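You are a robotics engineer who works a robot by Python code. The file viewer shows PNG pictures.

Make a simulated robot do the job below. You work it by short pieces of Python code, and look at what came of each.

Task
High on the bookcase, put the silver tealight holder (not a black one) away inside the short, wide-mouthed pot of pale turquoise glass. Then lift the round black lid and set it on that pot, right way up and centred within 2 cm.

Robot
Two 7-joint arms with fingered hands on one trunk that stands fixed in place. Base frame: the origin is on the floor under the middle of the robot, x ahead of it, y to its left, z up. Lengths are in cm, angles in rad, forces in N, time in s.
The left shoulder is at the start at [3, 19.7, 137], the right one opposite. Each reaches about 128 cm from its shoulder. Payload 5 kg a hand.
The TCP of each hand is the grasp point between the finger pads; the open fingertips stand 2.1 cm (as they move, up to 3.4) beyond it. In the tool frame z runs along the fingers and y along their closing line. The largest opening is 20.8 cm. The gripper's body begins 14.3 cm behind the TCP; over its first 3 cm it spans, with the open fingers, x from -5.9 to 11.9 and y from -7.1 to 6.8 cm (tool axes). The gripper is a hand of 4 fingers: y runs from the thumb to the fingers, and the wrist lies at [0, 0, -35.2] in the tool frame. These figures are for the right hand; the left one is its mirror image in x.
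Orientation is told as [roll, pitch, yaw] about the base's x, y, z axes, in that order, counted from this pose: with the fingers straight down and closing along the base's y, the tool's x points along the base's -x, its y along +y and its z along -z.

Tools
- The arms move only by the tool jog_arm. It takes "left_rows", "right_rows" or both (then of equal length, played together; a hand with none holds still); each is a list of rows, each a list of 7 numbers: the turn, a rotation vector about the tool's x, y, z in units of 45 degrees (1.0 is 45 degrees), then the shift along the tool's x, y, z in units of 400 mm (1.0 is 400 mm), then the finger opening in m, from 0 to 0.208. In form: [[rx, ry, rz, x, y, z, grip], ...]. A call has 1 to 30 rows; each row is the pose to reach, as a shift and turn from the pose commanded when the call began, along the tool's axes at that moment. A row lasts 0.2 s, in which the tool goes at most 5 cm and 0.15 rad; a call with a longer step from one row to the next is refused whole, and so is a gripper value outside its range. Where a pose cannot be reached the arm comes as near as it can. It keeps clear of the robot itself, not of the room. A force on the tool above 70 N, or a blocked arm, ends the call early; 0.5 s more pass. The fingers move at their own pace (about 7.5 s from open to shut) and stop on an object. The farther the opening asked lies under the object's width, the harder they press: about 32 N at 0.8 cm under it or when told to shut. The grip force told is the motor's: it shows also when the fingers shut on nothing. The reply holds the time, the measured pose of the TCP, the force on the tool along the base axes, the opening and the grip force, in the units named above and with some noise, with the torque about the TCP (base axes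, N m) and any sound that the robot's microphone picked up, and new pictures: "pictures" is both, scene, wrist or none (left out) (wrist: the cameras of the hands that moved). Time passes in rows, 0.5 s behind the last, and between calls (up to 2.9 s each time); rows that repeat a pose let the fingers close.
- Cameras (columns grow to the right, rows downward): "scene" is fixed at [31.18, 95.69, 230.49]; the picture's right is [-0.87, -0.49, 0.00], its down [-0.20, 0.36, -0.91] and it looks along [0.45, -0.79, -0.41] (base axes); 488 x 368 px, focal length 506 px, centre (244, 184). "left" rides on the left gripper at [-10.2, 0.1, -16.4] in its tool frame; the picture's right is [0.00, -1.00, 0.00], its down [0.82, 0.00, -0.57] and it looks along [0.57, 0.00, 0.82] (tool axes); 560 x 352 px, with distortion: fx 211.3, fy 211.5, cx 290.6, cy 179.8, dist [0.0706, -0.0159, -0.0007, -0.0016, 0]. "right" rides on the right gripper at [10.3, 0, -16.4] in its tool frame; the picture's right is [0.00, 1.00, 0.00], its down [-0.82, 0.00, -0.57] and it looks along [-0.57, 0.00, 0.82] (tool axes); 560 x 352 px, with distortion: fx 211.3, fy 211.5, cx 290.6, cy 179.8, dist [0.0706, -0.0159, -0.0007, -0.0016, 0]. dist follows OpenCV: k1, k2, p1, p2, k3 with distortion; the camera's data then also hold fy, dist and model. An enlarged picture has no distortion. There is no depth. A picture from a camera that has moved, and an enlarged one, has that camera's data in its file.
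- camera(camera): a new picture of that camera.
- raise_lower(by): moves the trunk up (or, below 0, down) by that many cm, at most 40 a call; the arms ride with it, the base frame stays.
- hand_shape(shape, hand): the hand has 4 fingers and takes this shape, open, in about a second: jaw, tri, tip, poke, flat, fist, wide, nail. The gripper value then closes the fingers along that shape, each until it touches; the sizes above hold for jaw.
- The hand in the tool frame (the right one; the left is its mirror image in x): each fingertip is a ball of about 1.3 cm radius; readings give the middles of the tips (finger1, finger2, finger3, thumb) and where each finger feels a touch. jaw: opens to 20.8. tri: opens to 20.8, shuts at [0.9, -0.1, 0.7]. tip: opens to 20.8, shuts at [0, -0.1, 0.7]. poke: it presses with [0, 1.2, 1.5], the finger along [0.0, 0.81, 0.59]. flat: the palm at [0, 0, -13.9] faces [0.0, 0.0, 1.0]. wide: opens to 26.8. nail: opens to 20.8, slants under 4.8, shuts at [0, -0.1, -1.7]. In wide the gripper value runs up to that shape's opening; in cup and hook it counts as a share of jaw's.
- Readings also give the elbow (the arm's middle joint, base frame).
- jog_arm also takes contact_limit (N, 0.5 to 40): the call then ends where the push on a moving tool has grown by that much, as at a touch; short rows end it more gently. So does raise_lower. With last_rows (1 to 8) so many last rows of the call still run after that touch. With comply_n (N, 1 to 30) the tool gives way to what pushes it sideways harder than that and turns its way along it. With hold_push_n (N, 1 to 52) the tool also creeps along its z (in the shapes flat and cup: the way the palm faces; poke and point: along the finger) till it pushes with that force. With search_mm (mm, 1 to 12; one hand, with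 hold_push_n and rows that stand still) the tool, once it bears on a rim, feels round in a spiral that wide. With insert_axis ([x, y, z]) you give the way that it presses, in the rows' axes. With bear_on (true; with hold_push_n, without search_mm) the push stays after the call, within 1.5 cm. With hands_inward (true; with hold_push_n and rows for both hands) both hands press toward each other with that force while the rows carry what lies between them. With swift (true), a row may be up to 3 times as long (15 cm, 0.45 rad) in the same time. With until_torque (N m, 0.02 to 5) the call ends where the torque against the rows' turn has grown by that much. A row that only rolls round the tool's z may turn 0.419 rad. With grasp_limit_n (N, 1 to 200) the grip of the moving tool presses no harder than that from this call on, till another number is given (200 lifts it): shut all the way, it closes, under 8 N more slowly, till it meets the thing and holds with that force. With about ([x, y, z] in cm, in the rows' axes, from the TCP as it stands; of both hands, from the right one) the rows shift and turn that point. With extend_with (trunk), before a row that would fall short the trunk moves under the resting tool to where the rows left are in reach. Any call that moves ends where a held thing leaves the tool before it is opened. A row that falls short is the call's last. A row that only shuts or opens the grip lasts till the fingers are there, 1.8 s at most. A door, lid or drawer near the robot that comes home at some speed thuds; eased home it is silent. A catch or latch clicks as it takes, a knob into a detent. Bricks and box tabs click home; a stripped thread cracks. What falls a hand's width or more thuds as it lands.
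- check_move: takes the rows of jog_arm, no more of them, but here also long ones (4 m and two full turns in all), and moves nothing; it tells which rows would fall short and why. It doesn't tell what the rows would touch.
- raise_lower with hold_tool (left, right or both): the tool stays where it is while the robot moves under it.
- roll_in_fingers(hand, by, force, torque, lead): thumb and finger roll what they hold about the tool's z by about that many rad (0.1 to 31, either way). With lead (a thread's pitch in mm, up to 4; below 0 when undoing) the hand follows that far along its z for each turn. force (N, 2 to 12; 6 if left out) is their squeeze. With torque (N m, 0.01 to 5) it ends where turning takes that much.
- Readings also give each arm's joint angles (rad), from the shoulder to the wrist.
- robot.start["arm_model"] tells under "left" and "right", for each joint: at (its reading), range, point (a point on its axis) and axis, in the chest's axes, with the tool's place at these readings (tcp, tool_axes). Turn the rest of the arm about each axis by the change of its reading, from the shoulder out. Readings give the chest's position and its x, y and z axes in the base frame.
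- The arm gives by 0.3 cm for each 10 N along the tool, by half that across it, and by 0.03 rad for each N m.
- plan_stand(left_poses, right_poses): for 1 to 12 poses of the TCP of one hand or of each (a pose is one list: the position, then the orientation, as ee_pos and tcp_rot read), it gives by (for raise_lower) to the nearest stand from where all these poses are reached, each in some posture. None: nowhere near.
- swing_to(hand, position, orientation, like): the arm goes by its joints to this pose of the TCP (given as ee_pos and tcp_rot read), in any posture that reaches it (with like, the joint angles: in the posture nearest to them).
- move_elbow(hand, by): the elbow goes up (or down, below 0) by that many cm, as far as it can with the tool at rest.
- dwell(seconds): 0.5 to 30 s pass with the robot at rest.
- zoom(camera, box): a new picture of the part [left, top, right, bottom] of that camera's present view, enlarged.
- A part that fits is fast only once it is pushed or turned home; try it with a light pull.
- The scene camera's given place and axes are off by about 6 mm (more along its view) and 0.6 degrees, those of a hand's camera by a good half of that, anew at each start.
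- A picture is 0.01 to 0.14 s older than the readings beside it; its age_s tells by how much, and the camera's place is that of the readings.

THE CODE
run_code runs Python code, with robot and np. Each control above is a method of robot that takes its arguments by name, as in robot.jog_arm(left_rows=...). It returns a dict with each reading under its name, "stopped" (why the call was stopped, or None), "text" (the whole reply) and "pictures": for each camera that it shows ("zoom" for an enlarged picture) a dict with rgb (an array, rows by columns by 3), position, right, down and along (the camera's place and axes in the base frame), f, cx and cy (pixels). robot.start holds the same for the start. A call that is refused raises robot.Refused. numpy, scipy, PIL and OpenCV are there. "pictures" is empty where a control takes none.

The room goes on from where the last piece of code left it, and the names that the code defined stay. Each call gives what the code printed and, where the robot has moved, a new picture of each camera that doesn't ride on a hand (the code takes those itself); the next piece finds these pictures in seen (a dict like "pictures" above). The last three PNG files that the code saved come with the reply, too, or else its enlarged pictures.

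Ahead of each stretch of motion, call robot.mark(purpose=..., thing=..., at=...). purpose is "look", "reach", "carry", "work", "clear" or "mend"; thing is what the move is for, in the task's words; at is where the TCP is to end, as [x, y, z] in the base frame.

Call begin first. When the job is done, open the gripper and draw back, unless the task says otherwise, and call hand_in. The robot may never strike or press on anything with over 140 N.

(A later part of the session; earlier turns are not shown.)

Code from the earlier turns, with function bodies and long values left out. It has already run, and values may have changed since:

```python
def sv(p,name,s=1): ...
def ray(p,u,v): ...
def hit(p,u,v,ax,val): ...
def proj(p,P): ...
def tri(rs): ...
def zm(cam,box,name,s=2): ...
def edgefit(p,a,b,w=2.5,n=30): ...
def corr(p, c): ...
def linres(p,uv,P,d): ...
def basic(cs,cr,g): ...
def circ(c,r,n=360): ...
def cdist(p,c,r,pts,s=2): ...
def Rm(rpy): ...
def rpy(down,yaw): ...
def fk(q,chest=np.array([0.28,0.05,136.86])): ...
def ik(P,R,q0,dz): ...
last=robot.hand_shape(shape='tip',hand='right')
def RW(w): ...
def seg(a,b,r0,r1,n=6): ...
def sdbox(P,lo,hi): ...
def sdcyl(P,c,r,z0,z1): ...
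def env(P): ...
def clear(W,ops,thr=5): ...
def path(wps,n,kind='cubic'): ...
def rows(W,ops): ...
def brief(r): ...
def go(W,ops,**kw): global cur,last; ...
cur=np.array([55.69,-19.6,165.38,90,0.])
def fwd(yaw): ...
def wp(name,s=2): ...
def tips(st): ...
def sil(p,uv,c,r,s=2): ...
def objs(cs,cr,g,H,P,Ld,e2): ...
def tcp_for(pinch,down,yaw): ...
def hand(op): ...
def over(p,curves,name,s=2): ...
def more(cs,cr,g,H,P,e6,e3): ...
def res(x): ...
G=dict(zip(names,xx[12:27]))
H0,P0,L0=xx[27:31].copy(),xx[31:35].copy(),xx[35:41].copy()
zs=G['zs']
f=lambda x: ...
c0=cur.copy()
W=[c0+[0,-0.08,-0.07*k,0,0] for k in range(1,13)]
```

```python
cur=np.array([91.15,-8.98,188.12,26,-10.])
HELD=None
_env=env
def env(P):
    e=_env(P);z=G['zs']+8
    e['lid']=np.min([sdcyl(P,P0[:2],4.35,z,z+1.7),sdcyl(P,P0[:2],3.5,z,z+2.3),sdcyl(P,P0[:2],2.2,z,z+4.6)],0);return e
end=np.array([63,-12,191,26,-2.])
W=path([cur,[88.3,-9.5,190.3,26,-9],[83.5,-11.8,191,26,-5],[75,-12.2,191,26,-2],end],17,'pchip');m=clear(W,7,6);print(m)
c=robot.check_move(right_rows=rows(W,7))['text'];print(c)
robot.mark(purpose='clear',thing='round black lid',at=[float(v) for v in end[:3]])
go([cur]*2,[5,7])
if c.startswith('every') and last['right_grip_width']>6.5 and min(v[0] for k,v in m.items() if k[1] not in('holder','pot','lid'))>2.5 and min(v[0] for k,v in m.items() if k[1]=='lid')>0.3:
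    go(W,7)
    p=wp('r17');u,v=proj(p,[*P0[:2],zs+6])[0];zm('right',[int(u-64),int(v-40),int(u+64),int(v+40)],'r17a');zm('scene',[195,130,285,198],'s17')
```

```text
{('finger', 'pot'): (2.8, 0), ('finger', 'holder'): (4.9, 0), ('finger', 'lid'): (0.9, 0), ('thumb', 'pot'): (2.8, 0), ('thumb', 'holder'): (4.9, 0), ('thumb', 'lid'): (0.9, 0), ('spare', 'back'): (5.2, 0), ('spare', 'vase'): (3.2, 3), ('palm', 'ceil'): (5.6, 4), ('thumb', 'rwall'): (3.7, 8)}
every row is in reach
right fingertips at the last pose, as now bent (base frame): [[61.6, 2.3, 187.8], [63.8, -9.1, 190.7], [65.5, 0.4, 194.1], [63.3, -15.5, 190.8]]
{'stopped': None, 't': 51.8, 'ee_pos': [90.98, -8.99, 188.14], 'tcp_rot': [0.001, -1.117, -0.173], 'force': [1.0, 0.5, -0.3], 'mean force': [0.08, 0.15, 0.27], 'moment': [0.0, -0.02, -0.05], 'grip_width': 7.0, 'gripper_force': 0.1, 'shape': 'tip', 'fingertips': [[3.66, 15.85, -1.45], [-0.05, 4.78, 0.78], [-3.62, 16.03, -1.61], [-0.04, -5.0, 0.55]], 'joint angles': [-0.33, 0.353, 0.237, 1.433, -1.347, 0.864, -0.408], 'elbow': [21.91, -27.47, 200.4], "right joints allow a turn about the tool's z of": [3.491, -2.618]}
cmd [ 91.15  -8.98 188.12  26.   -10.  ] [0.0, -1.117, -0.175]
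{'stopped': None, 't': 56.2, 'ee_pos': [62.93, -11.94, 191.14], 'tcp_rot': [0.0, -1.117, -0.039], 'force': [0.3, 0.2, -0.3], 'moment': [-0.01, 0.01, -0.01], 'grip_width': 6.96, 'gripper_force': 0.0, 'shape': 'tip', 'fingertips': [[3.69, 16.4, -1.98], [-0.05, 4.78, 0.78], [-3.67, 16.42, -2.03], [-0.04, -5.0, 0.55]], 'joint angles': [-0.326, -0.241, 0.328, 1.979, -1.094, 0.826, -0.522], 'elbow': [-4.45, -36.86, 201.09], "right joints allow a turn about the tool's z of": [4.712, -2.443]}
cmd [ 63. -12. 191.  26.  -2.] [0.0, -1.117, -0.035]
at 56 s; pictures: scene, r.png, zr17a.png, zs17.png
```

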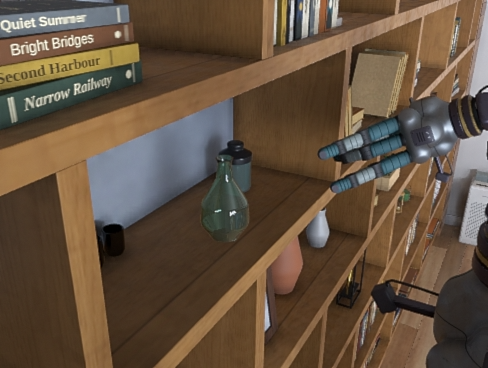

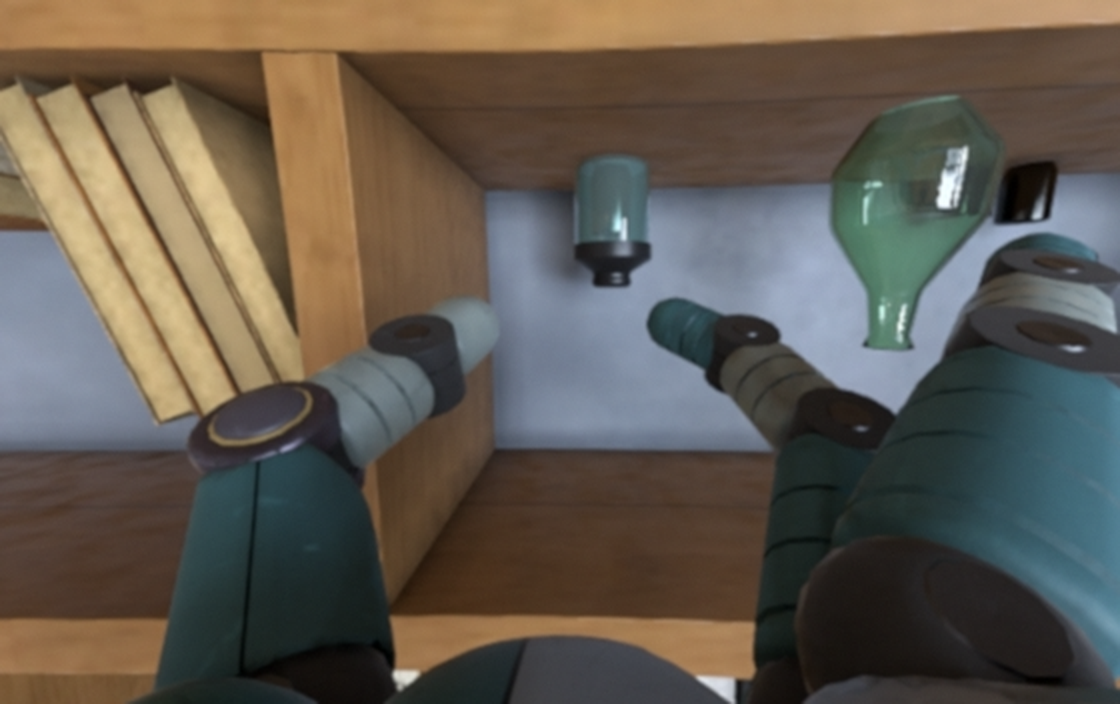

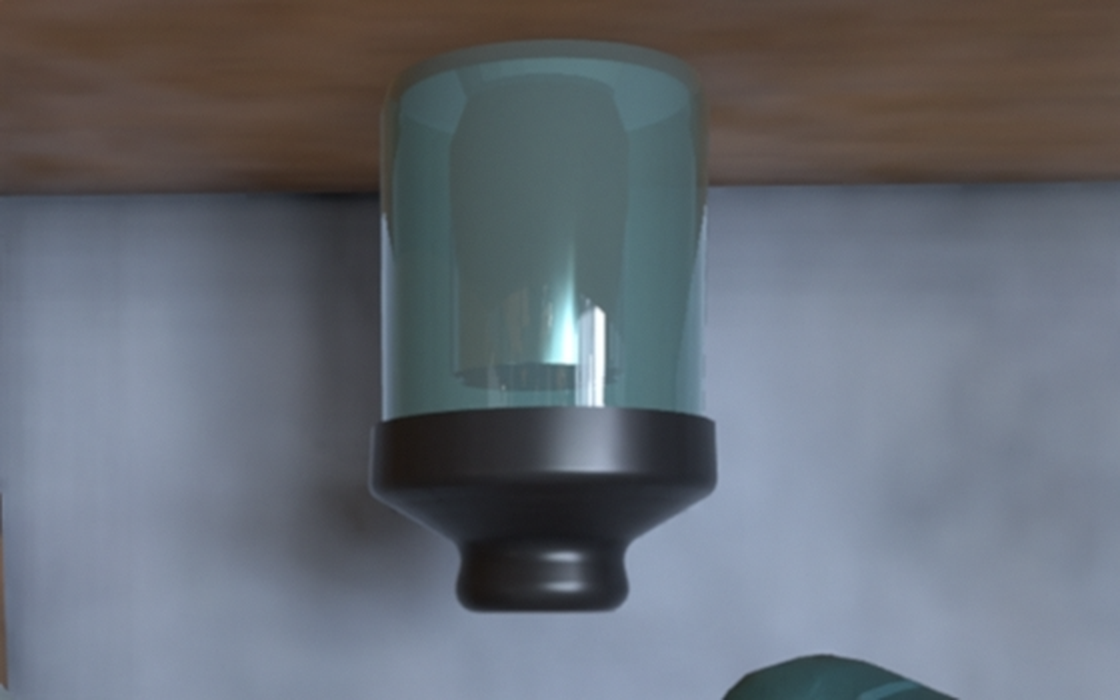

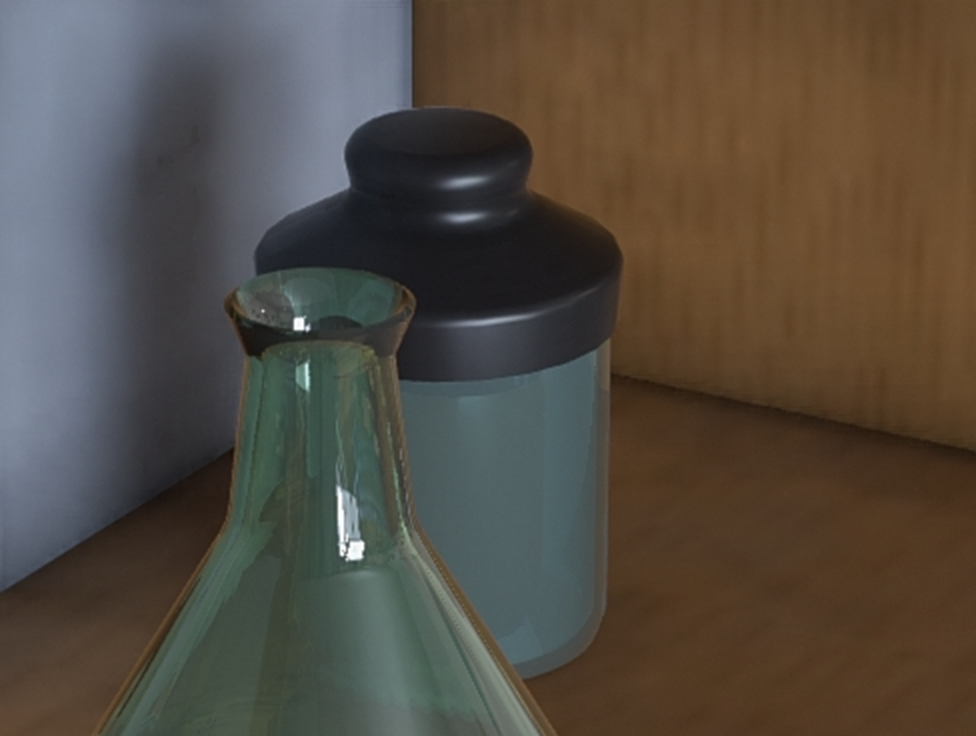

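Request:
hand_in()

```text
Handed in.
```

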